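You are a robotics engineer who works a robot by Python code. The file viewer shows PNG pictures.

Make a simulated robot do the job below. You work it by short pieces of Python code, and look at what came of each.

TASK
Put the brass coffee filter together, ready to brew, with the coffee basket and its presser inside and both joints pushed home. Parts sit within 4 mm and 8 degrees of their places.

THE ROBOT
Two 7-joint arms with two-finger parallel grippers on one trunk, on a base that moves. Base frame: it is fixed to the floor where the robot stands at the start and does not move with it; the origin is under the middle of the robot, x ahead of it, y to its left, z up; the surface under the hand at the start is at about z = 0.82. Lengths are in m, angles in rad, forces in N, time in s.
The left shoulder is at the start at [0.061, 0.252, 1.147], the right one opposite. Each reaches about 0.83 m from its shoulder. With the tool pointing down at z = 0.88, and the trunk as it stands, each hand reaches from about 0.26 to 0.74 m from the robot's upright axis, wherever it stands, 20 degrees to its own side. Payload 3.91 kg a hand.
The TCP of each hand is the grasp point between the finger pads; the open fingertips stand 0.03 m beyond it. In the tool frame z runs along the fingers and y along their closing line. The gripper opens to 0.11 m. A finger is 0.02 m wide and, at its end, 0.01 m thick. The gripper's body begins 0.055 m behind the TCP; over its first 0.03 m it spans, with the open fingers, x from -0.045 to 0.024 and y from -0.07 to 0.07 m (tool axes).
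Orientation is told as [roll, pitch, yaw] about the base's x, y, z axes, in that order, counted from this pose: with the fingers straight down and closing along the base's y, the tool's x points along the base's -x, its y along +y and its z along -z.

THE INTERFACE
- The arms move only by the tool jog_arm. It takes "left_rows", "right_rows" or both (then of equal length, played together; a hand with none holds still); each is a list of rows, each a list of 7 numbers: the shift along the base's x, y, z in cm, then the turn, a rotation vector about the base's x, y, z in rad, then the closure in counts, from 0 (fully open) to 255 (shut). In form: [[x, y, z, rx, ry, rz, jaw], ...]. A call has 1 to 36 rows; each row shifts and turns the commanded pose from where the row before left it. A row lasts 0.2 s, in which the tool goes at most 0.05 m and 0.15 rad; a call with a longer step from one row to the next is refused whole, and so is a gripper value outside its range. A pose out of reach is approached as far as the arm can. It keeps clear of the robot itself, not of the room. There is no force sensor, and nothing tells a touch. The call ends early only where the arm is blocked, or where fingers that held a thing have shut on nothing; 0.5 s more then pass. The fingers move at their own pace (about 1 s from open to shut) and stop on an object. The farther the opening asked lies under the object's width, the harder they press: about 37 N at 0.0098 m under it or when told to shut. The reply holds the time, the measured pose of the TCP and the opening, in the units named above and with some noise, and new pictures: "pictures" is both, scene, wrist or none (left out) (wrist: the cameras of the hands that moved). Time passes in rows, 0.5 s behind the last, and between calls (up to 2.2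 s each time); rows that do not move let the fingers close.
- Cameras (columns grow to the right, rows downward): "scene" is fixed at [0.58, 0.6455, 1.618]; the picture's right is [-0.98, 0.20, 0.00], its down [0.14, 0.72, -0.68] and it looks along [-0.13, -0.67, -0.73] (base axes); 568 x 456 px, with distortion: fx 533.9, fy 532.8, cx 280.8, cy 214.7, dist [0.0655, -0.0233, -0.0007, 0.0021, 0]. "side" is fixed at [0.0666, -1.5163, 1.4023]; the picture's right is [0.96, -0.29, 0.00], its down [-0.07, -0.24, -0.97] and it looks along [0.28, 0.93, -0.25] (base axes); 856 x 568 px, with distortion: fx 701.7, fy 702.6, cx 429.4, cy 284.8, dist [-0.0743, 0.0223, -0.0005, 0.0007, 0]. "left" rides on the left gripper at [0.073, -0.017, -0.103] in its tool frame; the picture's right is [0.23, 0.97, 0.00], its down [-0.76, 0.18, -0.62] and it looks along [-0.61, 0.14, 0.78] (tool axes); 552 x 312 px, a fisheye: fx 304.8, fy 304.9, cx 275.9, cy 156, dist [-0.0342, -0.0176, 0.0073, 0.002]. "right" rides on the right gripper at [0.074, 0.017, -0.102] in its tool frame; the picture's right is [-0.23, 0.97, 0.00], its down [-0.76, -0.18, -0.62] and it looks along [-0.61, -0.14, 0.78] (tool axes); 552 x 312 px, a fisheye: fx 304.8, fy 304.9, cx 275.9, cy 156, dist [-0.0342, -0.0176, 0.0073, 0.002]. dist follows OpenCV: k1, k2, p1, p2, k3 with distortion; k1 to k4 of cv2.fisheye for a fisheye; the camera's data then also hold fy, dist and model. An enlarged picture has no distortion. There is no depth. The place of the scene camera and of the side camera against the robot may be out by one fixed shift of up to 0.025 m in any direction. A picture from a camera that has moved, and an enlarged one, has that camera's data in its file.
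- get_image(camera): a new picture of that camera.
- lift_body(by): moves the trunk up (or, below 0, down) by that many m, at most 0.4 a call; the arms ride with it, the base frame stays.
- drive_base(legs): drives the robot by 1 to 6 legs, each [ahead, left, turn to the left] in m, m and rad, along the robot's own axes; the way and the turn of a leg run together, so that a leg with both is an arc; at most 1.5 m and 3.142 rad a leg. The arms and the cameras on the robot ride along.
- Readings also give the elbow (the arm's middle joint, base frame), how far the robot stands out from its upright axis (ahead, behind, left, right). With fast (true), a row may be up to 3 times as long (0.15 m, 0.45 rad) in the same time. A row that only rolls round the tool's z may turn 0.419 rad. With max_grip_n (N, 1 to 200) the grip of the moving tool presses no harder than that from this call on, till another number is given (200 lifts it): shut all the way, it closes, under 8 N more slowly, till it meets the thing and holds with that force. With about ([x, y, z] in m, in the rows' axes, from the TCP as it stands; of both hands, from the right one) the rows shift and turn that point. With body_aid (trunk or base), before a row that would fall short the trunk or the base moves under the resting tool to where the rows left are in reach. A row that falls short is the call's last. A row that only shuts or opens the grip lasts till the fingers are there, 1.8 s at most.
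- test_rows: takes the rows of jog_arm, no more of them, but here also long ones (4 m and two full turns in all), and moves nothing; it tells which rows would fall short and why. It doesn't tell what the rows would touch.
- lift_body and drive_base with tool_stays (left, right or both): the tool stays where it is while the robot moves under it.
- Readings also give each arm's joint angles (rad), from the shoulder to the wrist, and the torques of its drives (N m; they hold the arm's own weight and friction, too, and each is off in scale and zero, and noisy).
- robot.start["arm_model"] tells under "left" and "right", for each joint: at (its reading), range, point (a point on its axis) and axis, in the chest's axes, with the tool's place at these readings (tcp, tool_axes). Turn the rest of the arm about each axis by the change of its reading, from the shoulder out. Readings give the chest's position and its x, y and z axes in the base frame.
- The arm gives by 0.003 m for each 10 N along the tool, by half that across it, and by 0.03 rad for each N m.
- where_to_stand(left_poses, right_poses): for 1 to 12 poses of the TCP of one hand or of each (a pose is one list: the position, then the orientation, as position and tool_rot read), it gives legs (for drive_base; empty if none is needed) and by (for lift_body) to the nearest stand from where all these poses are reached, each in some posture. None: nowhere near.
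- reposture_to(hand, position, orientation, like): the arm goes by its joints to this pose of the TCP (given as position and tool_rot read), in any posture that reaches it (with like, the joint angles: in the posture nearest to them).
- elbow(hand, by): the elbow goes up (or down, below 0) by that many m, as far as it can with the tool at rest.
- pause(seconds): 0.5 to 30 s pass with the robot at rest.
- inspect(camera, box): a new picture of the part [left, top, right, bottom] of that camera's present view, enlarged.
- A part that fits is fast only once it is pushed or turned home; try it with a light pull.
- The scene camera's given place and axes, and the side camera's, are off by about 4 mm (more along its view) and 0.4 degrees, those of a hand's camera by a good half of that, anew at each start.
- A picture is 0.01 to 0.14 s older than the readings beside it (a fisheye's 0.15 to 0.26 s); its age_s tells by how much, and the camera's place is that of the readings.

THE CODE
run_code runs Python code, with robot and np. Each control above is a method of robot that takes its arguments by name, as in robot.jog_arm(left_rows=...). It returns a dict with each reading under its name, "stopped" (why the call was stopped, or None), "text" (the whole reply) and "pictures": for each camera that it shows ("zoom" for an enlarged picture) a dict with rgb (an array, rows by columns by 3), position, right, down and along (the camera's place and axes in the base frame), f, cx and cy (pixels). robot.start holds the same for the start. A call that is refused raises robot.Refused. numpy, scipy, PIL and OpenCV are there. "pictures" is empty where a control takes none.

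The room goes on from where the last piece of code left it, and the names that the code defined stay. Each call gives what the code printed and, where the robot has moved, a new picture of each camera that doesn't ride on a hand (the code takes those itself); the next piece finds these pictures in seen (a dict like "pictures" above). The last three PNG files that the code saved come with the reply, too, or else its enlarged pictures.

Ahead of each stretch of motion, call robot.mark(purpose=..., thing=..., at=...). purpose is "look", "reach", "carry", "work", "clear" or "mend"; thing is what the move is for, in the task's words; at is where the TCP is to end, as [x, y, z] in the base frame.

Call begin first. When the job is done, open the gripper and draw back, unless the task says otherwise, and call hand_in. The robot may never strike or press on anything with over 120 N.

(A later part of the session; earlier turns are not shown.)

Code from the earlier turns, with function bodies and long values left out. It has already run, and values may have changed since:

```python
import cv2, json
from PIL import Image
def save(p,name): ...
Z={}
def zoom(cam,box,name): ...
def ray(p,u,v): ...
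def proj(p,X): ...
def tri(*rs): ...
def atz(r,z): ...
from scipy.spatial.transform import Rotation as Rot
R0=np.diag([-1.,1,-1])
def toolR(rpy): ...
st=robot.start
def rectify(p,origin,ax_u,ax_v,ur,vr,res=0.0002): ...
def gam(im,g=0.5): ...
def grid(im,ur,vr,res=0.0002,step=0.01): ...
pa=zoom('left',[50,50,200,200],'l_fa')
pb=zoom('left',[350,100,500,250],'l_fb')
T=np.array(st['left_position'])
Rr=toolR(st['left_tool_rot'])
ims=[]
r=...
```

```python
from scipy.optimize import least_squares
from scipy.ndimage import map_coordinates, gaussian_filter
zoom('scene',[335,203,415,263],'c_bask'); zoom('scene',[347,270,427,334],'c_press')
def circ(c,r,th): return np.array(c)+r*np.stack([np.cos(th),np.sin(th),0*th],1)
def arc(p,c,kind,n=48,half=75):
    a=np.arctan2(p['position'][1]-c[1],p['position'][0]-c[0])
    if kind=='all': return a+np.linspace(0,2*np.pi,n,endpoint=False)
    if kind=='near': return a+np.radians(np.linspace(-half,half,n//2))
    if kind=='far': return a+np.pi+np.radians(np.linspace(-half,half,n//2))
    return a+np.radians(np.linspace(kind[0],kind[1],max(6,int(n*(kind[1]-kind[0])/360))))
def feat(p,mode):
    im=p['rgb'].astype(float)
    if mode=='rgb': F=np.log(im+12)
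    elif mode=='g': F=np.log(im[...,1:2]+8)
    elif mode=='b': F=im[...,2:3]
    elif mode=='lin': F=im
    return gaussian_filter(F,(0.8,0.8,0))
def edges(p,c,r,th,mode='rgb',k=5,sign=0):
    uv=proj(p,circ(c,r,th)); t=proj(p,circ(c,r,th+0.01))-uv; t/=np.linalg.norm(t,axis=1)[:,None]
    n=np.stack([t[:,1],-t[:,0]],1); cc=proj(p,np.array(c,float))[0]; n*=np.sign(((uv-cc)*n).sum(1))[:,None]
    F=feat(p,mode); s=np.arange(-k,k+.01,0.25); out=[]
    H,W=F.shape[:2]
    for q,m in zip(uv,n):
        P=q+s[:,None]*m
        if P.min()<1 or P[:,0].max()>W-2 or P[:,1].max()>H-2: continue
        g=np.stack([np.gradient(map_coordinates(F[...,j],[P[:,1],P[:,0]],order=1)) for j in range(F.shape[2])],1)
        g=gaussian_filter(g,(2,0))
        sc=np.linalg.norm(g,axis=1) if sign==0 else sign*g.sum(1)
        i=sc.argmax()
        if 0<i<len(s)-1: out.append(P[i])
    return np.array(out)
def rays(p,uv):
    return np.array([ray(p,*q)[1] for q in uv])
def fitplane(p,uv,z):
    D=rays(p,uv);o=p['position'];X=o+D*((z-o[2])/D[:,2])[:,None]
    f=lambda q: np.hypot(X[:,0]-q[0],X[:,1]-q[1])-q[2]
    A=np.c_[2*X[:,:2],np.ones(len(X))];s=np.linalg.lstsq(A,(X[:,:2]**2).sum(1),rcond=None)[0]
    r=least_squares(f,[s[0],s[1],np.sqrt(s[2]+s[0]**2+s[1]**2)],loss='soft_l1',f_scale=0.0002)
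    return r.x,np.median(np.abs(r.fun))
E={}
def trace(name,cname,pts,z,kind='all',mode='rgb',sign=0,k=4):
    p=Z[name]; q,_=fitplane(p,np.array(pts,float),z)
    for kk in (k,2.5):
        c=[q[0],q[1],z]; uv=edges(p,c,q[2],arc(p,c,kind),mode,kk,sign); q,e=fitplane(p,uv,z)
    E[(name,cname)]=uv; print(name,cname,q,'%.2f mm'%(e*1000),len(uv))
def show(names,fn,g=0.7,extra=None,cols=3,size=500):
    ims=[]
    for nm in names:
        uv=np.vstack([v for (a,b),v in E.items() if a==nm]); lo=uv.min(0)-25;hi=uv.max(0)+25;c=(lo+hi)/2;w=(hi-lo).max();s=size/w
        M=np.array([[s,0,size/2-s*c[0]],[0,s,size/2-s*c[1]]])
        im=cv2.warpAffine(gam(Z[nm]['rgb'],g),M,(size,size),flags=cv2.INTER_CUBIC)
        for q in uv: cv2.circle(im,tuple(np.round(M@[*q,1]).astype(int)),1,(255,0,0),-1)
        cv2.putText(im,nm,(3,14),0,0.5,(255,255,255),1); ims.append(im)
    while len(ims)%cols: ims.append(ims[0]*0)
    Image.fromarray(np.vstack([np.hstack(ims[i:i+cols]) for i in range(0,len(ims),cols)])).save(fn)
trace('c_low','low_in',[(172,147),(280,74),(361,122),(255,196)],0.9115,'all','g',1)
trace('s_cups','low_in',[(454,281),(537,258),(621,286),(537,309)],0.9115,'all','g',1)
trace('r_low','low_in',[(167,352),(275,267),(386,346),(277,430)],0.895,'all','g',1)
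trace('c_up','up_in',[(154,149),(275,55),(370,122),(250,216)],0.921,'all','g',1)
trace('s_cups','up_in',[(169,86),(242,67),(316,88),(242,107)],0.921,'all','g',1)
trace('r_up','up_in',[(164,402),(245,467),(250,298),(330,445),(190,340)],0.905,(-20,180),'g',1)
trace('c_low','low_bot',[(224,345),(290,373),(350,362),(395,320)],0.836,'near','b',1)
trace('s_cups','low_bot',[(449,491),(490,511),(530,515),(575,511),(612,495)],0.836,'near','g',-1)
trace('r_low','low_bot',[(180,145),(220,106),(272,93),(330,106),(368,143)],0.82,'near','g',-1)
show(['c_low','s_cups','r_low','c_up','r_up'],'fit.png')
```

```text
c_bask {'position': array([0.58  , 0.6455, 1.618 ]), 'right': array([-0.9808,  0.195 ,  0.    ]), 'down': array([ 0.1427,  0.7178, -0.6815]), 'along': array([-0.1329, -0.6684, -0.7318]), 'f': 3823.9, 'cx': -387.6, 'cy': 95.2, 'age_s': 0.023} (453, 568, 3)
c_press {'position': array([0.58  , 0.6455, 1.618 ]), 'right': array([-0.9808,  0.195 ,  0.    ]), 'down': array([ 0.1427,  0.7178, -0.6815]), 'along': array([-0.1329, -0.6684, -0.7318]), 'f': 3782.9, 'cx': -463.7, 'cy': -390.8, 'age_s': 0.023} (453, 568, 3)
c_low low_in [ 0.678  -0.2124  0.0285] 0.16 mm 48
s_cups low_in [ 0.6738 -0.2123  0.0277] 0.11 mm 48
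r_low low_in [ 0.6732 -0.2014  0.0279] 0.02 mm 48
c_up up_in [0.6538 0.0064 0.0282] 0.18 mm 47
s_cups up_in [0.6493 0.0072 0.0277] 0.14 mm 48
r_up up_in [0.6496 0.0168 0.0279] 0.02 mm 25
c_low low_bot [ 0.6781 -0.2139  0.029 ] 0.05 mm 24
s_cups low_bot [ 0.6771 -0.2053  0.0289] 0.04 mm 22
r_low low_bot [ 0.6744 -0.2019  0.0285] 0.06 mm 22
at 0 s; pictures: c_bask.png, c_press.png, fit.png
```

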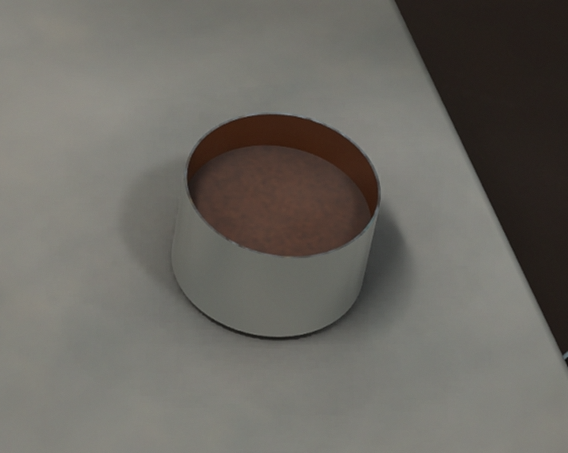

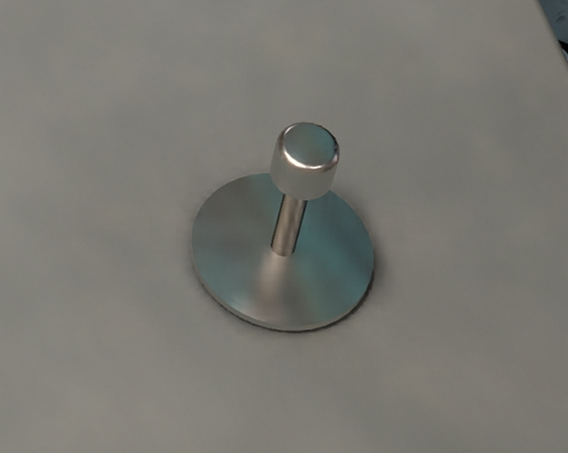

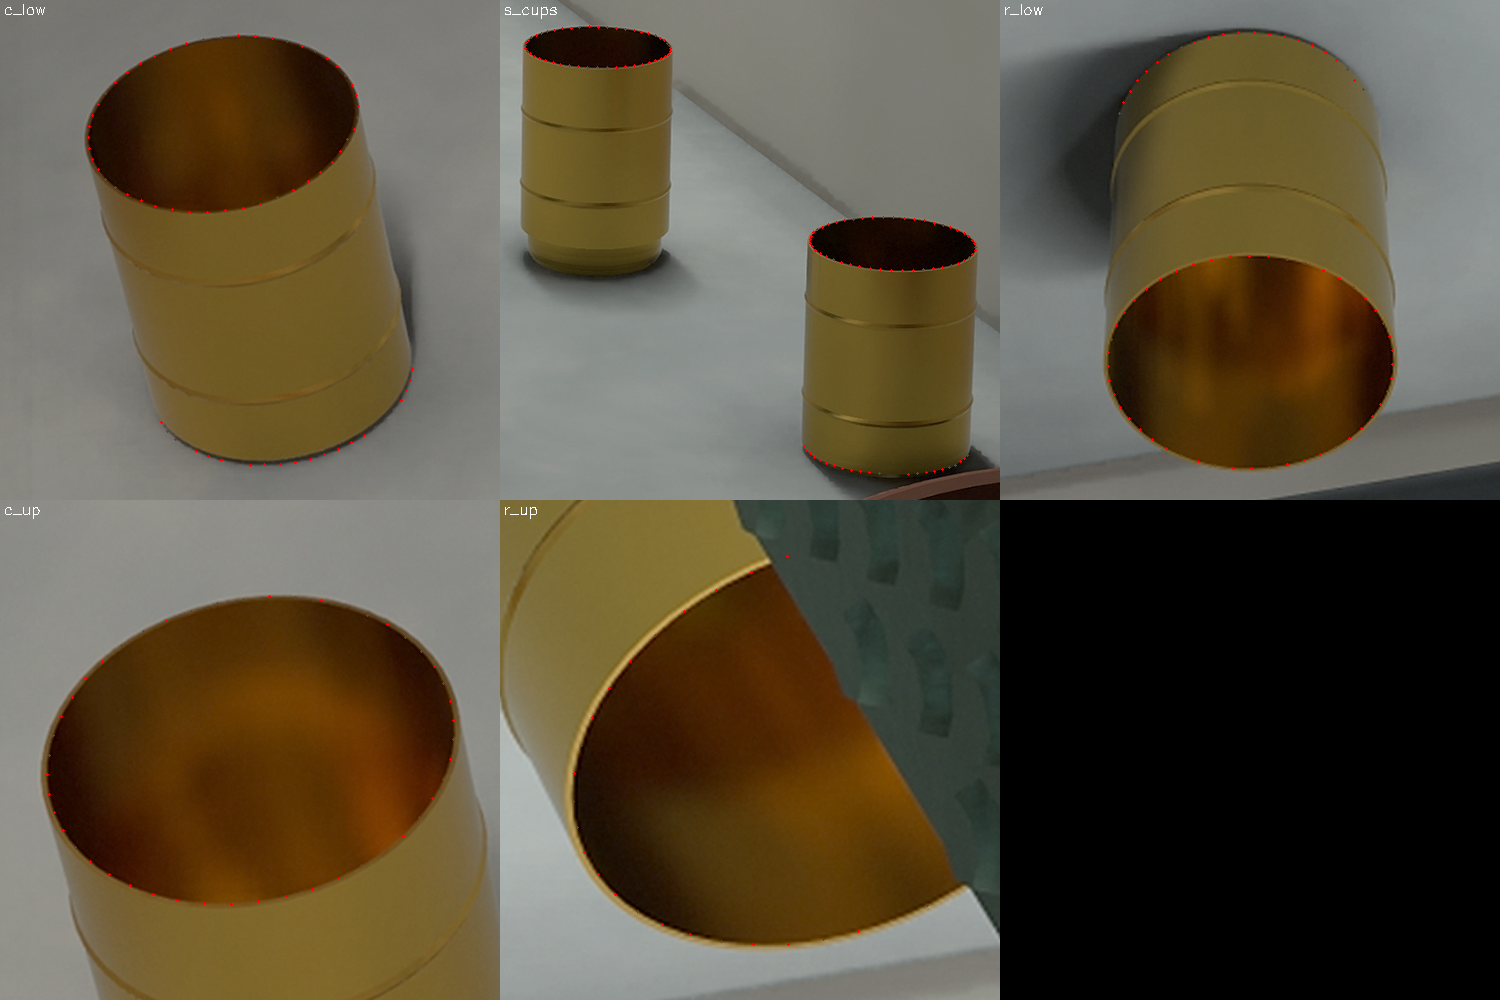

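```python
trace('c_low','low_in',[(172,147),(280,74),(361,122),(255,196)],0.9115,(-65,65),'g',1)
trace('c_low','low_out',[(170,147),(280,73),(363,122),(255,197)],0.9115,(95,265),'b',1)
trace('c_up','up_in',[(154,149),(275,55),(370,122),(250,216)],0.921,(-65,65),'g',1)
trace('c_up','up_out',[(151,149),(275,53),(373,122),(250,218)],0.921,(95,265),'b',1)
trace('c_low','low_bot',[(224,345),(290,372),(350,361),(394,319)],0.836,(-50,70),'g',-1)
trace('l_bask','bask_out',[(125,115),(290,302),(404,175),(185,255),(355,50)],0.853,'all','lin',-1)
trace('l_bask','bask_in',[(130,115),(290,296),(399,175),(189,251),(351,54)],0.853,'all','lin',1)
Z['s_bask2']=Z['s_bask']
trace('s_bask','bask_in',[(316,365),(420,330),(507,355),(405,390)],0.869,'all','b',1)
trace('c_bask','bask_in',[(188,176),(272,115),(378,193),(297,255)],0.869,'all','b',1)
trace('l_press','disc',[(170,275),(268,379),(374,265),(195,205)],0.823,(60,300),'lin',-1)
trace('c_press','disc',[(192,240),(240,177),(374,262),(350,206)],0.8385,(100,260),'lin',1)
trace('s_bask','disc',[(340,293),(400,266),(495,286),(460,268)],0.8385,(100,260),'rgb',0)
trace('c','lid_sh',[(140,225),(270,100),(390,215),(180,137),(355,135)],0.849,(100,260),'b',1)
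trace('c','lid_bot',[(160,300),(265,356),(350,320),(205,340)],0.836,(-60,50),'b',1)
trace('s_lid','lid_bot',[(327,335),(370,355),(428,360),(490,354),(525,341)],0.836,(-70,65),'b',1)
trace('l_lid','lid_sh',[(177,305),(275,377),(376,300),(210,357)],0.833,(105,255),'b',1)
trace('l_lid','lid_bot',[(190,244),(275,203),(355,232),(230,213)],0.82,(-60,60),'b',1)
trace('r_lid','lid_sh',[(165,358),(195,373),(313,272),(295,318),(235,365)],0.833,(105,255),'b',1)
show(['l_bask','s_bask','c_bask','l_press','c_press','c','s_lid','l_lid','r_lid'],'fit.png',size=400)
def profile(p,c,z0,vr=(-0.11,0.015),ur=(-0.04,0.04)):
    d=np.array([c[0],c[1],0])-np.array([*p['position'][:2],0]);d/=np.linalg.norm(d);u=np.array([d[1],-d[0],0])
    return grid(gam(rectify(p,np.array([c[0],c[1],z0]),u,np.array([0,0,-1.]),ur,vr),0.7),ur,vr)
Image.fromarray(np.hstack([profile(Z['s_cups'],(0.6493,0.0072),0.835),profile(Z['s_cups'],(0.6738,-0.2123),0.835),profile(Z['s_bask'],(0.2758,0.0275),0.835),profile(Z['s_lid'],(0.584,0.2635),0.835)])).save('prof.png')
```

```text
c_low low_in [ 0.678  -0.2112  0.0276] 0.05 mm 17
c_low low_out [ 0.6782 -0.2122  0.0288] 0.04 mm 22
c_up up_in [0.6537 0.007  0.0278] 0.02 mm 17
c_up up_out [0.6537 0.0066 0.0288] 0.01 mm 22
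c_low low_bot [ 0.6784 -0.2151  0.0287] 0.02 mm 16
l_bask bask_out [0.2788 0.0432 0.0255] 0.01 mm 42
l_bask bask_in [0.2788 0.0432 0.0247] 0.01 mm 43
s_bask bask_in [0.2759 0.0299 0.0247] 0.05 mm 48
c_bask bask_in [0.2781 0.0267 0.025 ] 0.05 mm 47
l_press disc [0.3027 0.1927 0.022 ] 0.00 mm 31
c_press disc [0.3018 0.177  0.0218] 0.02 mm 18
s_bask disc [0.2988 0.1789 0.0218] 0.07 mm 20
c lid_sh [0.588  0.2628 0.03  ] 0.01 mm 21
c lid_bot [0.5879 0.2621 0.0304] 0.04 mm 14
s_lid lid_bot [0.5835 0.2645 0.0303] 0.04 mm 16
l_lid lid_sh [0.5868 0.2755 0.03  ] 0.01 mm 20
l_lid lid_bot [0.5886 0.2774 0.0318] 0.08 mm 15
r_lid lid_sh [0.5841 0.2718 0.03  ] 0.01 mm 20
at 0 s; pictures: fit.png, prof.png
```

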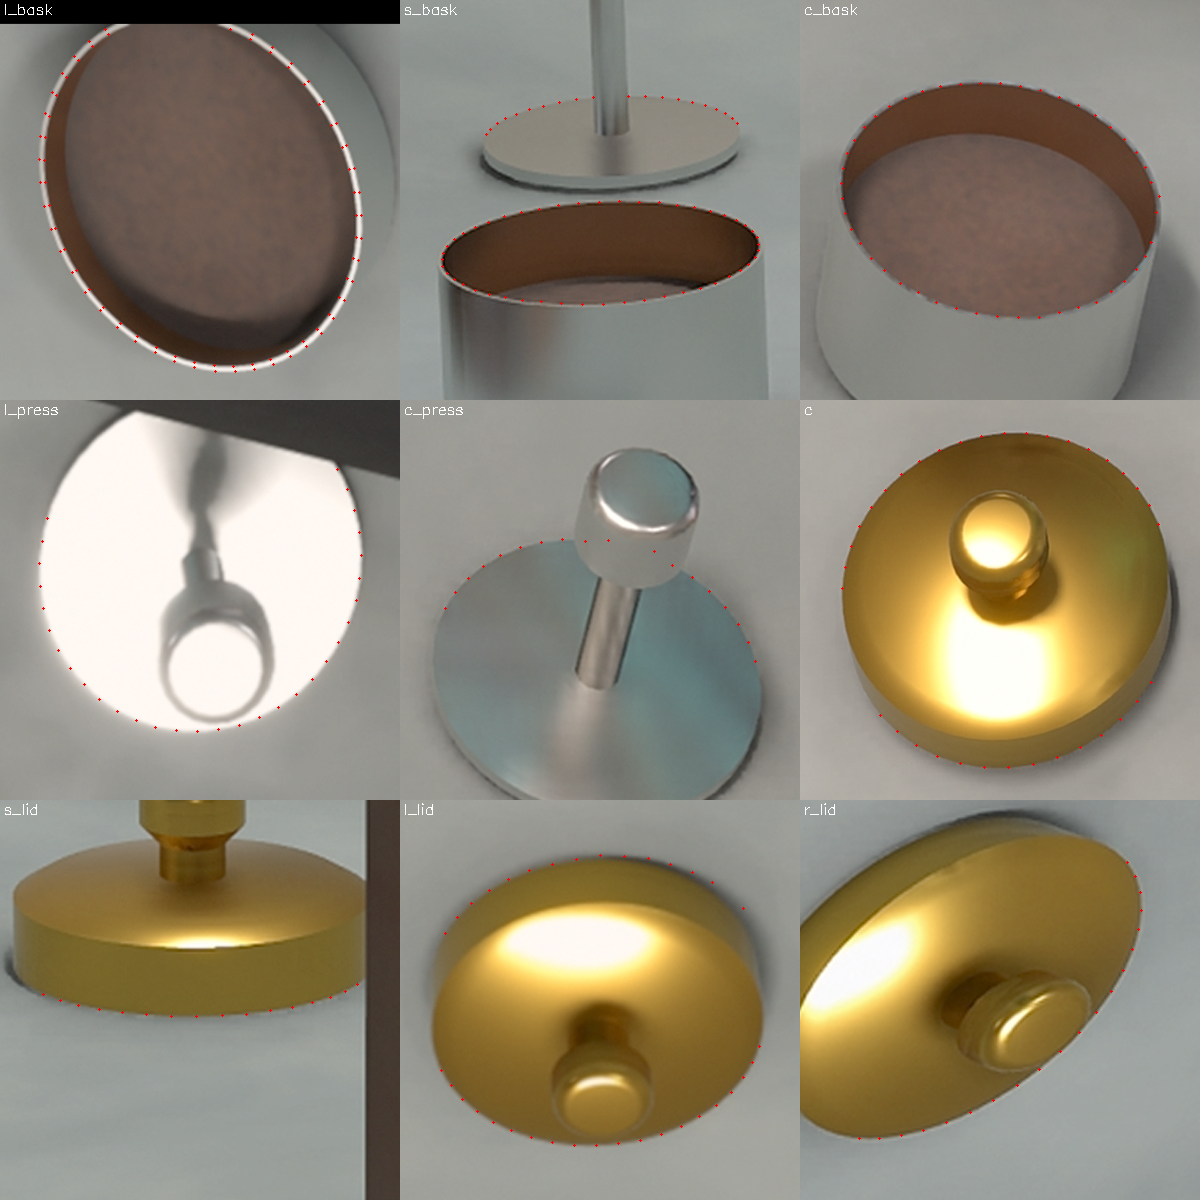

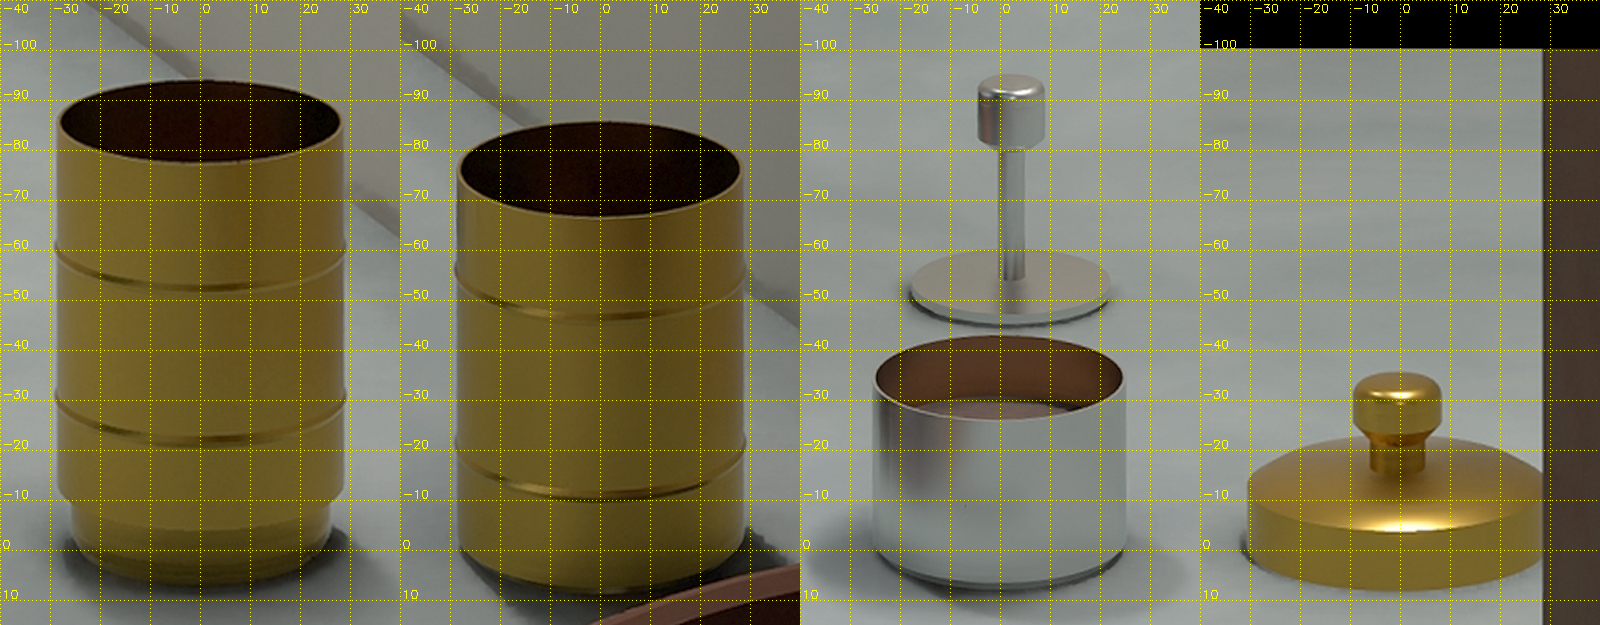

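```python
del E[('l_lid','lid_bot')]
CAM={n:{'c':'scene','b':'scene','s':'side','l':'left','r':'right'}[n[0]] for n in Z}
P0={'shift':([0,0,0],[.014]*3),'tz':([.82],[.005]),
 'low':([.675,-.2],[1,1]),'up':([.65,.02],[1,1]),'bask':([.278,.04],[1,1]),'press':([.3,.19],[1,1]),'lid':([.586,.275],[1,1]),
 'Ri':([.0278],[.001]),'Ro':([.02875],[.001]),'Hl':([.0755],[.001]),'Hu':([.0855],[.001]),'zb':([.001],[.0007]),'Rbi':([.0247],[.001]),'Rbo':([.0254],[.001]),'Hb':([.0335],[.001]),
 'Rd':([.0218],[.001]),'Hd':([.002],[.0005]),'Rl':([.0302],[.001]),'Hs':([.012],[.0005]),'fw':([.01],[.0005]),'fy':([.055],[.0005]),'fz':([.03],[.001]),
 'nleft':([0,0,0],[.0007]*3),'nright':([0,0,0],[.0007]*3)}
for c in ('scene','side'): P0['t'+c]=([0,0,0],[.003,.003,.005]);P0['r'+c]=([0,0,0],[.005]*3)
for c in ('left','right'): P0['t'+c]=([0,0,0],[.002,.002,.003]);P0['r'+c]=([0,0,0],[.003]*3)
def unpack(x):
    d={};i=0
    for k,(m,s) in P0.items():
        v=np.array(m)+np.array(s)*x[i:i+len(m)];d[k]=v if len(m)>1 else v[0];i+=len(m)
    return d
def corr(p,cam,d):
    A=np.stack([p['right'],p['down'],p['along']],1); q=dict(p)
    q['position']=p['position']+A@d['t'+cam]+(d['shift'] if cam in('scene','side') else 0)
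    B=A@Rot.from_rotvec(d['r'+cam]).as_matrix(); q['right'],q['down'],q['along']=B.T
    return q
def circles(d):
    t=d['tz']
    return {'low_in':(d['low'],t+d['Hl'],d['Ri']),'low_out':(d['low'],t+d['Hl'],d['Ro']),'low_bot':(d['low'],t+d['zb'],d['Ro']),
     'up_in':(d['up'],t+d['Hu'],d['Ri']),'up_out':(d['up'],t+d['Hu'],d['Ro']),'bask_in':(d['bask'],t+d['Hb'],d['Rbi']),'bask_out':(d['bask'],t+d['Hb'],d['Rbo']),
     'disc':(d['press'],t+d['Hd'],d['Rd']),'lid_sh':(d['lid'],t+d['Hs'],d['Rl']),'lid_bot':(d['lid'],t,d['Rl'])}
def cres(p,uv,c,z,r):
    # residual in pixels, pinhole pictures only
    def f(uv):
        D=((uv[:,:1]-p['cx'])/p['f'])*p['right']+((uv[:,1:]-p['cy'])/p['f'])*p['down']+p['along']
        X=p['position']+D*((z-p['position'][2])/D[:,2])[:,None]
        return np.hypot(X[:,0]-c[0],X[:,1]-c[1])-r
    e=f(uv);g=np.hypot(f(uv+[.1,0])-e,f(uv+[0,.1])-e)*10
    return e/g
FP=[('l_fa','left',1,-1,465,158),('l_fa','left',-1,-1,465,246),('l_fb','left',1,1,92,103),('l_fb','left',-1,1,51,178),
    ('r_fa','right',1,-1,456,109),('r_fa','right',-1,-1,497,183),('r_fb','right',1,1,53,156),('r_fb','right',-1,1,53,238),
    ('c_rf','right',-1,-1,171,142),('c_rf','right',1,-1,241,137),('c_lf','left',-1,-1,187,173),('c_lf','left',1,-1,241,168)]
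def resid(x):
    d=unpack(x);C=circles(d);out=[x]
    for (n,cn),uv in E.items():
        if cn not in C: continue
        p=corr(Z[n],CAM[n],d)
        if 'j'+n in d: p['position']=p['position']+d['j'+n]
        e=cres(p,uv,*C[cn])/2.0; out.append(np.arcsinh(e))
    for n,h,sx,sy,u,v in FP:
        X=np.array(st[h+'_position'])+d['n'+h]+toolR(st[h+'_tool_rot'])@[sx*d['fw'],sy*d['fy'],d['fz']]
        out.append((proj(corr(Z[n],CAM[n],d),X)[0]-[u,v])/1.5)
    return np.concatenate(out)
def solve():
    global D,SD
    n=sum(len(m) for m,s in P0.values())
    r=least_squares(resid,np.zeros(n),x_scale='jac');D=unpack(r.x)
    sd=np.sqrt(np.diag(np.linalg.inv(r.jac.T@r.jac)));i=0
    for k,(m,s) in P0.items():
        print(k,np.round(D[k],4),'+-',np.round(sd[i:i+len(m)]*s*1000,1));i+=len(m)
    print('cost',r.cost,len(r.fun),np.round(r.fun[-24:],1))
solve()
```

```text
shift [ 0.0014  0.0106 -0.0123] +- [3.  3.3 3. ]
tz 0.8173 +- [1.4]
low [ 0.6818 -0.2025] +- [1.  0.9]
up [0.657 0.018] +- [1.  0.8]
bask [0.2794 0.0393] +- [0.7 0.8]
press [0.3033 0.1906] +- [0.7 0.8]
lid [0.5913 0.2753] +- [1. 1.]
Ri 0.0283 +- [0.1]
Ro 0.0288 +- [0.1]
Hl 0.0751 +- [0.5]
Hu 0.0861 +- [0.4]
zb 0.0013 +- [0.5]
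Rbi 0.0251 +- [0.1]
Rbo 0.0259 +- [0.1]
Hb 0.0331 +- [0.5]
Rd 0.0221 +- [0.1]
Hd 0.0031 +- [0.4]
Rl 0.0303 +- [0.1]
Hs 0.0122 +- [0.4]
fw 0.0098 +- [0.1]
fy 0.0562 +- [0.2]
fz 0.0304 +- [0.9]
nleft [ 0.0001 -0.0004  0.0008] +- [0.6 0.6 0.6]
nright [-0.0003  0.0005 -0.001 ] +- [0.6 0.6 0.6]
tscene [ 0.001  -0.0011 -0.0027] +- [2.7 2.7 3.8]
rscene [-0.0063 -0.0015  0.0018] +- [1.8 1.7 1.2]
tside [0.0009 0.0018 0.0034] +- [2.7 2.6 4.2]
rside [ 0.0042  0.001  -0.0102] +- [1.4 2.  1.7]
tleft [-0.0009 -0.0001 -0.003 ] +- [0.7 0.8 1. ]
rleft [-0.0013 -0.0019 -0.0042] +- [1.6 1.6 1.4]
tright [0.0011 0.0029 0.0016] +- [0.7 0.8 1. ]
rright [-0.0035 -0.0003 -0.0002] +- [1.4 1.7 1.2]
cost 867.7566141874255 730 [ 0.4 -0.1  0.4  0.9 -0.5 -0.5  0.  -0.7  0.4 -0.1  0.2  1.2 -0.3  0.4
 -0.1 -1.8 -0.2  0.1 -0.1 -1.3 -0.2  0.6  0.3 -0.8]
at 0 s; pictures: none, as the robot has not moved
```

```python
def report():
    C=circles(D)
    for (n,cn),uv in E.items():
        if cn not in C: continue
        p=corr(Z[n],CAM[n],D)
        if 'j'+n in D: p['position']=p['position']+D['j'+n]
        e=cres(p,uv,*C[cn]);q,_=fitplane(p,uv,C[cn][1])
        print(n,cn,'mean %.1f rms %.1f'%(np.median(e),np.sqrt(np.mean(e**2))),q)
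report()
```

```text
c_low low_in mean 0.6 rms 0.8 [ 0.6815 -0.2017  0.0279]
s_cups low_in mean 23.3 rms 24.9 [ 0.6958 -0.1641  0.0287]
r_low low_in mean -0.1 rms 0.3 [ 0.6818 -0.2024  0.0283]
c_up up_in mean -0.1 rms 0.5 [0.657  0.0183 0.0281]
s_cups up_in mean 18.0 rms 19.2 [0.6686 0.0569 0.0287]
r_up up_in mean -0.1 rms 0.4 [0.6569 0.0179 0.0282]
c_low low_bot mean -0.3 rms 0.4 [ 0.6818 -0.2027  0.0289]
s_cups low_bot mean -3.2 rms 13.6 [ 0.6955 -0.1655  0.0295]
r_low low_bot mean -0.2 rms 0.7 [ 0.6817 -0.2026  0.0287]
c_low low_out mean 0.1 rms 0.3 [ 0.6817 -0.2022  0.029 ]
c_up up_out mean 0.1 rms 0.6 [0.6571 0.0183 0.0291]
l_bask bask_out mean 0.1 rms 0.2 [0.2794 0.0393 0.0258]
l_bask bask_in mean 0.0 rms 0.1 [0.2794 0.0393 0.0251]
s_bask bask_in mean 19.7 rms 26.4 [0.2854 0.0668 0.0252]
c_bask bask_in mean -0.1 rms 0.6 [0.2793 0.0392 0.025 ]
l_press disc mean -0.0 rms 0.4 [0.3031 0.1905 0.0222]
c_press disc mean -0.2 rms 0.7 [0.3033 0.1905 0.022 ]
s_bask disc mean 25.7 rms 25.0 [0.3089 0.2167 0.0221]
c lid_sh mean -0.1 rms 0.1 [0.5913 0.2753 0.0303]
c lid_bot mean 0.0 rms 0.4 [0.5912 0.2748 0.0308]
s_lid lid_bot mean -11.2 rms 13.8 [0.5998 0.3157 0.0309]
l_lid lid_sh mean 0.0 rms 0.2 [0.5913 0.2752 0.0304]
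r_lid lid_sh mean 0.3 rms 0.3 [0.5915 0.2755 0.0303]
at 0 s; pictures: none, as the robot has not moved
```

```python
P0['shift']=([0,.013,-.016],[.014]*3);P0['fy']=([.0555],[.001])
X0={}
def solve(verbose=True):
    global D
    x0=np.concatenate([X0.get(k,np.zeros(len(m))) for k,(m,s) in P0.items()])
    r=least_squares(resid,x0);D=unpack(r.x)
    sd=np.sqrt(np.diag(np.linalg.inv(r.jac.T@r.jac)));i=0
    for k,(m,s) in P0.items():
        X0[k]=r.x[i:i+len(m)]
        if verbose is True or k in verbose: print(k,np.round(D[k],4),'+-',np.round(sd[i:i+len(m)]*s*1000,1))
        i+=len(m)
    print('cost',r.cost,len(r.fun))
X0['tside']=np.array([0.8,0,0]);X0['tscene']=np.array([0.5,0,0])
solve();report()
S=corr(st['pictures']['scene'],'scene',D);Sd=corr(st['pictures']['side'],'side',D)
for uv in [(114,130),(108,450),(345,103),(513,455)]: print('table',atz(ray(S,*uv),D['tz']))
print('post base shelf level',tri(ray(S,261,90),ray(Sd,447,428)))
o,d=ray(S,261,90);o2,d2=ray(Sd,447,200)
A=np.array([d[:2],-d2[:2]]).T;s=np.linalg.solve(A,(o2-o)[:2]);print('post xy',o+d*s[0])
```

```text
shift [-0.0008  0.0082 -0.015 ] +- [2.5 3.1 2.8]
tz 0.8194 +- [1.3]
low [ 0.6803 -0.201 ] +- [1.  0.9]
up [0.6558 0.0185] +- [0.9 0.7]
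bask [0.2796 0.04  ] +- [0.7 0.7]
press [0.3032 0.1904] +- [0.7 0.8]
lid [0.59   0.2752] +- [0.9 0.9]
Ri 0.0281 +- [0.1]
Ro 0.0289 +- [0.1]
Hl 0.0744 +- [0.4]
Hu 0.0847 +- [0.3]
zb 0.0014 +- [0.4]
Rbi 0.0249 +- [0.1]
Rbo 0.0257 +- [0.1]
Hb 0.0334 +- [0.4]
Rd 0.0221 +- [0.1]
Hd 0.0025 +- [0.3]
Rl 0.0303 +- [0.1]
Hs 0.0118 +- [0.4]
fw 0.0098 +- [0.1]
fy 0.0561 +- [0.3]
fz 0.0304 +- [0.9]
nleft [ 0.0003 -0.0005  0.0006] +- [0.6 0.6 0.6]
nright [-0.0005  0.0006 -0.0009] +- [0.6 0.6 0.6]
tscene [-0.0008  0.0011 -0.0042] +- [2.6 2.6 3.6]
rscene [-0.0036 -0.0007  0.0008] +- [1.6 1.4 1.2]
tside [-0.0006  0.0009 -0.0054] +- [2.6 2.6 3.9]
rside [0.0005 0.0035 0.0012] +- [1.  1.4 1.2]
tleft [-0.0011 -0.0003 -0.0023] +- [0.7 0.8 1. ]
rleft [-0.0022 -0.0009 -0.0056] +- [1.5 1.6 1.3]
tright [0.0008 0.0028 0.0018] +- [0.7 0.8 1. ]
rright [-0.0031  0.0021 -0.001 ] +- [1.4 1.6 1.1]
cost 21.359761188858837 730
c_low low_in mean 0.6 rms 0.6 [ 0.6801 -0.2003  0.0278]
s_cups low_in mean -0.2 rms 0.3 [ 0.6803 -0.2009  0.028 ]
r_low low_in mean 0.1 rms 0.2 [ 0.6803 -0.201   0.0282]
c_up up_in mean -0.1 rms 0.5 [0.6558 0.0187 0.028 ]
s_cups up_in mean -0.2 rms 0.2 [0.6557 0.0184 0.0279]
r_up up_in mean 0.0 rms 0.2 [0.6558 0.0186 0.0282]
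c_low low_bot mean -0.3 rms 0.3 [ 0.6803 -0.201   0.0287]
s_cups low_bot mean 0.1 rms 0.3 [ 0.6804 -0.201   0.029 ]
r_low low_bot mean 0.1 rms 0.7 [ 0.6798 -0.2011  0.0285]
c_low low_out mean 0.2 rms 0.2 [ 0.6804 -0.2011  0.0289]
c_up up_out mean 0.1 rms 0.1 [0.6558 0.0185 0.0289]
l_bask bask_out mean 0.1 rms 0.2 [0.2796 0.04   0.0257]
l_bask bask_in mean -0.0 rms 0.1 [0.2796 0.04   0.0249]
s_bask bask_in mean -0.1 rms 0.2 [0.2796 0.0399 0.0249]
c_bask bask_in mean 0.1 rms 0.5 [0.2796 0.0399 0.0249]
l_press disc mean -0.0 rms 0.2 [0.3032 0.1904 0.0221]
c_press disc mean -0.1 rms 0.7 [0.3031 0.1901 0.0219]
s_bask disc mean 0.1 rms 0.2 [0.3033 0.1907 0.0219]
c lid_sh mean 0.0 rms 0.2 [0.59   0.2751 0.0302]
c lid_bot mean 0.2 rms 0.4 [0.5899 0.2748 0.0306]
s_lid lid_bot mean -0.1 rms 0.2 [0.5898 0.2755 0.0304]
l_lid lid_sh mean 0.0 rms 0.2 [0.59   0.2751 0.0302]
r_lid lid_sh mean -0.1 rms 0.1 [0.5899 0.2752 0.0302]
table [ 0.7691 -0.3967  0.8194]
table [0.7672 0.3403 0.8194]
table [ 0.2107 -0.3943  0.8194]
table [0.2125 0.4555 0.8194]
post base shelf level (array([ 0.412 , -0.4565,  0.8435]), [0.002, 0.002])
post xy [ 0.4087 -0.4649  0.8371]
at 0 s; pictures: none, as the robot has not moved
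```

```python
def P(xy,z,yaw=0): return [float(xy[0]),float(xy[1]),z,0,0,yaw]
poses=[P(D['up'],.89),P(D['up'],.99),P(D['low'],.95),P(D['low'],1.06),P(D['bask'],.872),P(D['bask'],1.0),P(D['press'],.88),P(D['press'],1.0),P(D['lid'],.868),P(D['lid'],1.0)]
print(robot.where_to_stand(right_poses=poses)['text'])
print(robot.where_to_stand(right_poses=poses[:8])['text'])
print(robot.where_to_stand(left_poses=poses)['text'])
print(robot.where_to_stand(right_poses=poses[:3],left_poses=[P(D['up'],.92),P(D['up'],1.0)]+poses[4:])['text'])
p=zoom('side',[150,380,430,567],'s_under');Image.fromarray(gam(p['rgb'])).save('s_under.png')
p=zoom('scene',[380,200,568,400],'c_legs');Image.fromarray(gam(p['rgb'])).save('c_legs.png')
```

```text
legs: [[0.0, -0.15, 0.0], [0.0, 0.0, 1.047]]
by: 0.0
legs: [[0.075, -0.075, 0.0], [0.0, 0.0, 0.524]]
by: 0.0
legs: [[0.0, -0.15, 0.0], [0.0, 0.0, -1.571]]
by: 0.0
legs: None
by: None
s_under {'position': array([ 0.0666, -1.5163,  1.4023]), 'right': array([ 0.9585, -0.2852,  0.    ]), 'down': array([-0.0716, -0.2406, -0.968 ]), 'along': array([ 0.2761,  0.9278, -0.251 ]), 'f': 2061.9, 'cx': 847.7, 'cy': -279.8, 'age_s': 0.044} (569, 856, 3)
c_legs {'position': array([0.58  , 0.6455, 1.618 ]), 'right': array([-0.9808,  0.195 ,  0.    ]), 'down': array([ 0.1427,  0.7178, -0.6815]), 'along': array([-0.1329, -0.6684, -0.7318]), 'f': 1217.8, 'cx': -120.9, 'cy': 33.4, 'age_s': 0.023} (453, 568, 3)
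at 0 s; pictures: scene, side, s_under.png, c_legs.png
```

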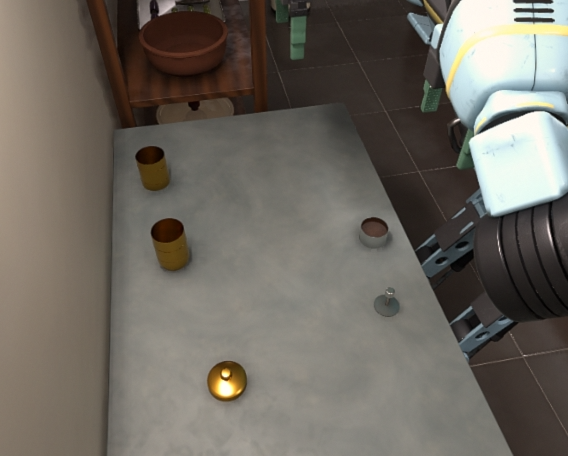

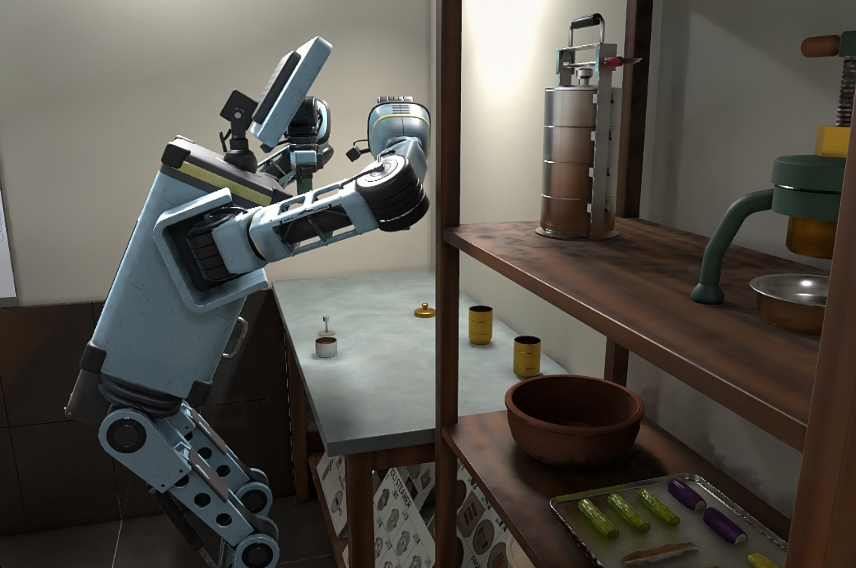

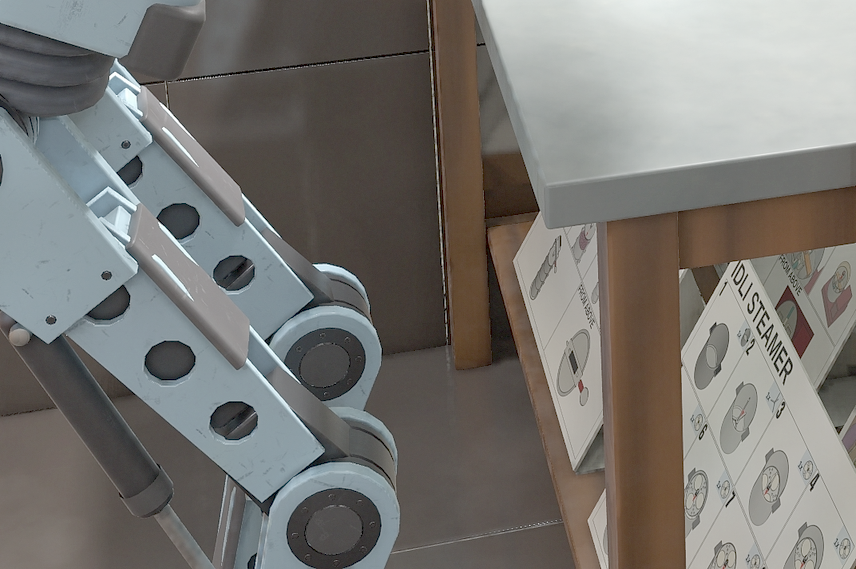

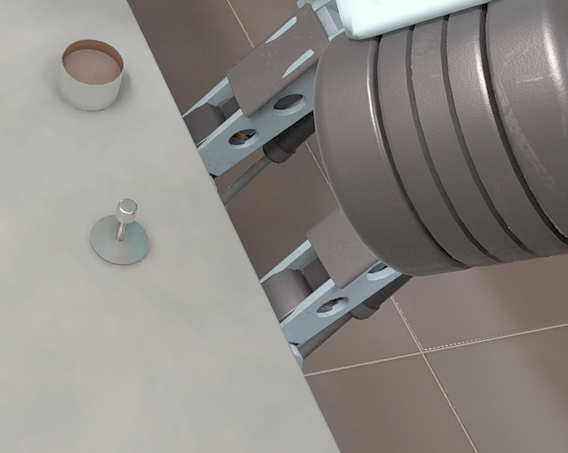

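```python
def path_all():
    u,l,b,p,d=[D[k] for k in('up','low','bask','press','lid')]
    A=[(*u,1.0),(*u,.89),(*u,.99),(*l,.99),(*l,.94),(*l,1.03),(*b,1.0),(*b,.874),(*b,1.03),(*l,1.06),(*l,.97),(*l,1.03)]
    B=[(*l,1.03),(*p,1.0),(*p,.88),(*p,1.0),(*l,1.06),(*l,.98),(*l,1.03),(*d,1.0),(*d,.868),(*d,1.0),(*l,1.04)]
    return A,B
def teststand(dx,dy,h=0):
    Rz=Rot.from_euler('z',-h).as_matrix()
    for W in path_all():
        cur=np.array(st['right_position']);rows=[]
        for i,w in enumerate(W):
            q=Rz@(np.array(w)-[dx,dy,0]);rows.append([*((q-cur)*100),0,0,-h if i==0 else 0,100]);cur=q
        try: print((dx,dy,h),robot.test_rows(right_rows=[[float(a) for a in r] for r in rows])['text'])
        except robot.Refused as e: print('refused',e)
for c in [(0.04,0.2),(0.05,0.25),(0.06,0.22),(0.06,0.28),(0.02,0.22,0.15)]: teststand(*c)
```

```text
(0.04, 0.2, 0) right hand would fall short: row 7, 8, 9, 10 (row 7: joint 4 at its end (1 is at the shoulder); short by 0.081 m and 0.0 rad; another posture of the arm reaches the last pose; with body_aid the robot looks for a place from which the rows are in reach)
(0.04, 0.2, 0) every row is in reach
(0.05, 0.25, 0) right hand would fall short: row 6, 7, 8, 9, 10, 12 (row 6: joint 7 at its end (1 is at the shoulder); short by 0.006 m and 0.0 rad; another posture of the arm reaches the last pose; with body_aid the robot looks for a place from which the rows are in reach)
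(0.05, 0.25, 0) right hand would fall short: row 5, 6, 7, 11 (row 5: joint 7 at its end (1 is at the shoulder); short by 0.008 m and 0.0 rad; another posture of the arm reaches the last pose; with body_aid the robot looks for a place from which the rows are in reach)
(0.06, 0.22, 0) right hand would fall short: row 7, 8, 9, 10 (row 7: joint 4 at its end (1 is at the shoulder); short by 0.11 m and 0.0 rad; another posture of the arm reaches the last pose; with body_aid the robot looks for a place from which the rows are in reach)
(0.06, 0.22, 0) right hand would fall short: row 2, 4 (row 2: the arm would meet the robot's body; short by 0.018 m and 0.0 rad; another posture of the arm reaches the last pose; with body_aid the robot looks for a place from which the rows are in reach)
(0.06, 0.28, 0) right hand would fall short: row 4, 5, 6, 7, 8, 9, 10, 11, 12 (row 4: joint 7 at its end (1 is at the shoulder); short by 0.012 m and 0.0 rad; another posture of the arm reaches the last pose; with body_aid the robot looks for a place from which the rows are in reach)
(0.06, 0.28, 0) right hand would fall short: row 1, 2, 3, 4, 5, 6, 7, 11 (row 1: joint 7 at its end (1 is at the shoulder); short by 0.015 m and 0.0 rad; another posture of the arm reaches the last pose; with body_aid the robot looks for a place from which the rows are in reach)
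(0.02, 0.22, 0.15) right hand would fall short: row 7, 8, 9, 10 (row 7: joint 4 at its end (1 is at the shoulder); short by 0.106 m and 0.0 rad; another posture of the arm reaches the last pose; with body_aid the robot looks for a place from which the rows are in reach)
(0.02, 0.22, 0.15) every row is in reach
at 0 s; pictures: scene, side
```

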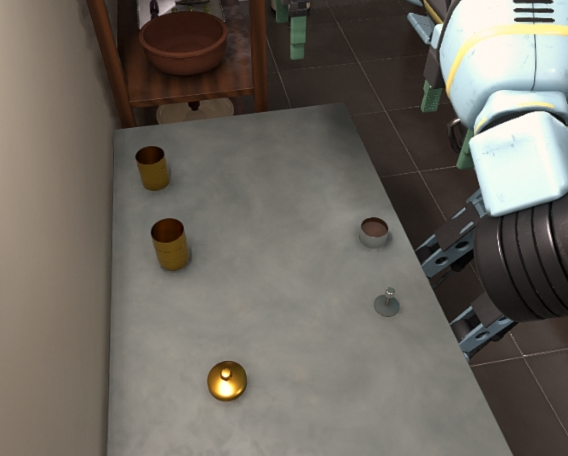

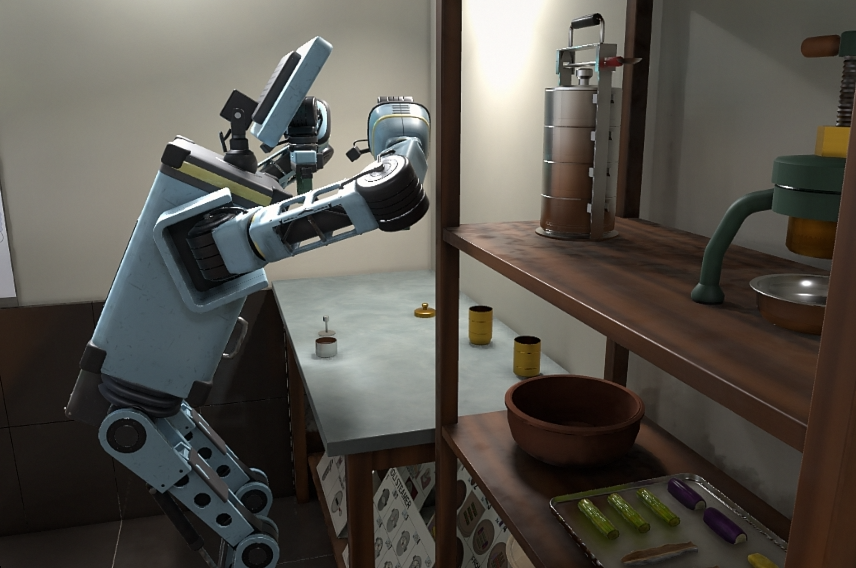

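```python
def ori(yaw,pitch=0): return Rot.from_euler('xyz',[0,pitch,yaw])
def path_all(yl=-0.4,yu=-0.2,yb=0.0,yp=0.3,yd=0.68,pt=-0.26):
    u,l,b,p,d=[D[k] for k in('up','low','bask','press','lid')]
    A=[(*u,.97,yu,0),(*u,.89,yu,0),(*u,.99,yu,0),(*l,.99,yl,0),(*l,.94,yl,0),(*l,1.02,yl,0),(*b,.92,yb,0),(*b,.874,yb,0),(*b,.92,yb,0),(*l,1.05,yl,0),(*l,.97,yl,0),(*l,1.02,yl,0),(*p,.92,yp,0),(*p,.88,yp,0)]
    B=[(*l,1.02,yl,0),(*p,.92,yp,0),(*p,.88,yp,0),(*p,.92,yp,0),(*l,1.06,yl,0),(*l,.98,yl,0),(*l,1.02,yl,0),(*d,.92,yd,pt),(*d,.868,yd,pt),(*d,.92,yd,pt),(*l,1.04,yl,pt),(*l,.99,yl,pt)]
    return A,B
def teststand(dx,dy,h=0,**kw):
    Rz=Rot.from_euler('z',-h)
    for W in path_all(**kw):
        cur=np.array(st['right_position']);rows=[];Rc=ori(0)
        for i,w in enumerate(W):
            q=Rz.apply(np.array(w[:3])-[dx,dy,0]);Rn=Rz*ori(w[3],w[4]);rows.append([*((q-cur)*100),*(Rn*Rc.inv()).as_rotvec(),150]);cur=q;Rc=Rn
        try: print((dx,dy,h),robot.test_rows(right_rows=[[float(a) for a in r] for r in rows])['text'][:200])
        except robot.Refused as e: print('refused',e)
for c in [(0.02,0.11),(0.01,0.12),(0.02,0.13),(-0.01,0.10,0.15),(-0.02,0.10,0.15),(-0.02,0.085,0.2),(-0.04,0.08,0.3)]: teststand(*c)
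print('vertical lid')
for c in [(0.02,0.13),(0.025,0.14),(-0.01,0.125,0.15),(0.0,0.11,0.2)]: teststand(*c,pt=0,yd=0.2)
```

```text
(0.02, 0.11, 0) every row is in reach
(0.02, 0.11, 0) every row is in reach
(0.01, 0.12, 0) every row is in reach
(0.01, 0.12, 0) every row is in reach
(0.02, 0.13, 0) every row is in reach
(0.02, 0.13, 0) every row is in reach
(-0.01, 0.1, 0.15) every row is in reach
(-0.01, 0.1, 0.15) every row is in reach
(-0.02, 0.1, 0.15) every row is in reach
(-0.02, 0.1, 0.15) every row is in reach
(-0.02, 0.085, 0.2) every row is in reach
(-0.02, 0.085, 0.2) every row is in reach
(-0.04, 0.08, 0.3) every row is in reach
(-0.04, 0.08, 0.3) every row is in reach
vertical lid
(0.02, 0.13, 0) every row is in reach
(0.02, 0.13, 0) right hand would fall short: row 8, 9, 10 (row 8: the arm would meet the robot's body; short by 0.044 m and 0.052 rad; another posture of the arm reaches the last pose; with body_aid the robot looks f
(0.025, 0.14, 0) right hand would fall short: row 7, 9 (row 7: joint 4 at its end (1 is at the shoulder); short by 0.024 m and 0.017 rad; another posture of the arm reaches the last pose; with body_aid the robot looks
(0.025, 0.14, 0) right hand would fall short: row 8, 9, 10 (row 8: the arm would meet the robot's body; short by 0.024 m and 0.035 rad; another posture of the arm reaches the last pose; with body_aid the robot looks f
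(-0.01, 0.125, 0.15) right hand would fall short: row 7, 9 (row 7: joint 4 at its end (1 is at the shoulder); short by 0.024 m and 0.017 rad; another posture of the arm reaches the last pose; with body_aid the robot looks
(-0.01, 0.125, 0.15) right hand would fall short: row 9 (row 9: the arm would meet the robot's body; short by 0.016 m and 0.0 rad; another posture of the arm reaches the last pose; with body_aid the robot looks for a plac
(0.0, 0.11, 0.2) right hand would fall short: row 7, 8, 9, 10 (row 7: joint 4 at its end (1 is at the shoulder); short by 0.056 m and 0.035 rad; another posture of the arm reaches the last pose; with body_aid the robo
(0.0, 0.11, 0.2) every row is in reach
at 0 s; pictures: scene, side
```

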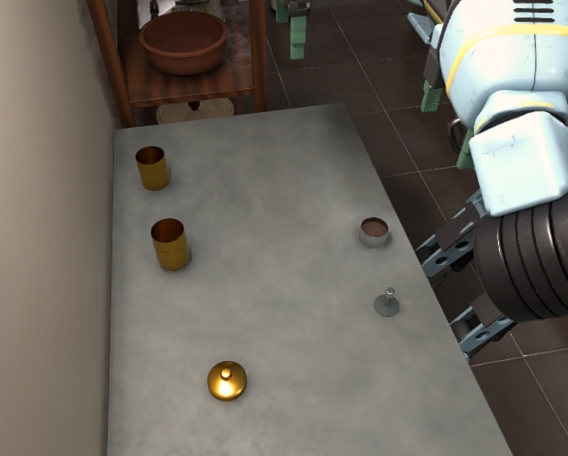

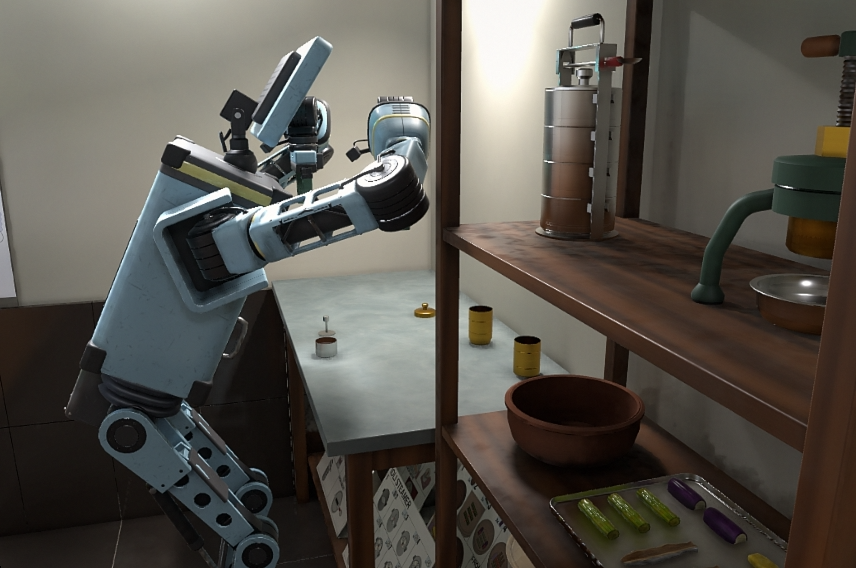

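```python
robot.mark(purpose='reach',thing='upper chamber of the brass coffee filter',at=[0.656,0.0185,0.897])
r=robot.drive_base(legs=[[0,0.04,0],[-0.016,0.060,0.2]])
print(r['text']); last=r
```

```text
time: 2.2
left_position: [0.2007, 0.2971, 1.1836]
left_tool_rot: [-0.001, 0.0, 0.198]
left_grip_width: 0.1099
left_joint angles: [2.409, 0.66, -1.063, 2.302, 2.328, -1.861, 1.841]
left_joint torques: [11.92, -0.54, 4.32, -4.49, -0.02, 0.05, -0.08]
left_elbow: [0.2027, 0.5881, 1.266]
right_position: [0.4042, 0.0359, 1.1801]
right_tool_rot: [0.001, 0.001, 0.195]
right_grip_width: 0.1102
right_joint angles: [2.358, 0.609, -1.274, 1.883, -1.133, 1.93, -1.744]
right_joint torques: [10.29, -0.43, 7.27, -1.71, -0.04, 0.1, -0.08]
right_elbow: [0.3851, -0.249, 1.2518]
trunk travel left (down, up): [-0.41, 0.105]
robot x, y, heading: [-0.0222, 0.0974, 0.201]
stands out: [0.452, 0.287, 0.511, 0.488]
chest position: [0.0201, 0.1069, 1.1558]
chest axes: [[0.883, 0.1752, -0.4355], [-0.1948, 0.9808, -0.0005], [0.4271, 0.0853, 0.9002]]
at 2 s; pictures: scene, side
```

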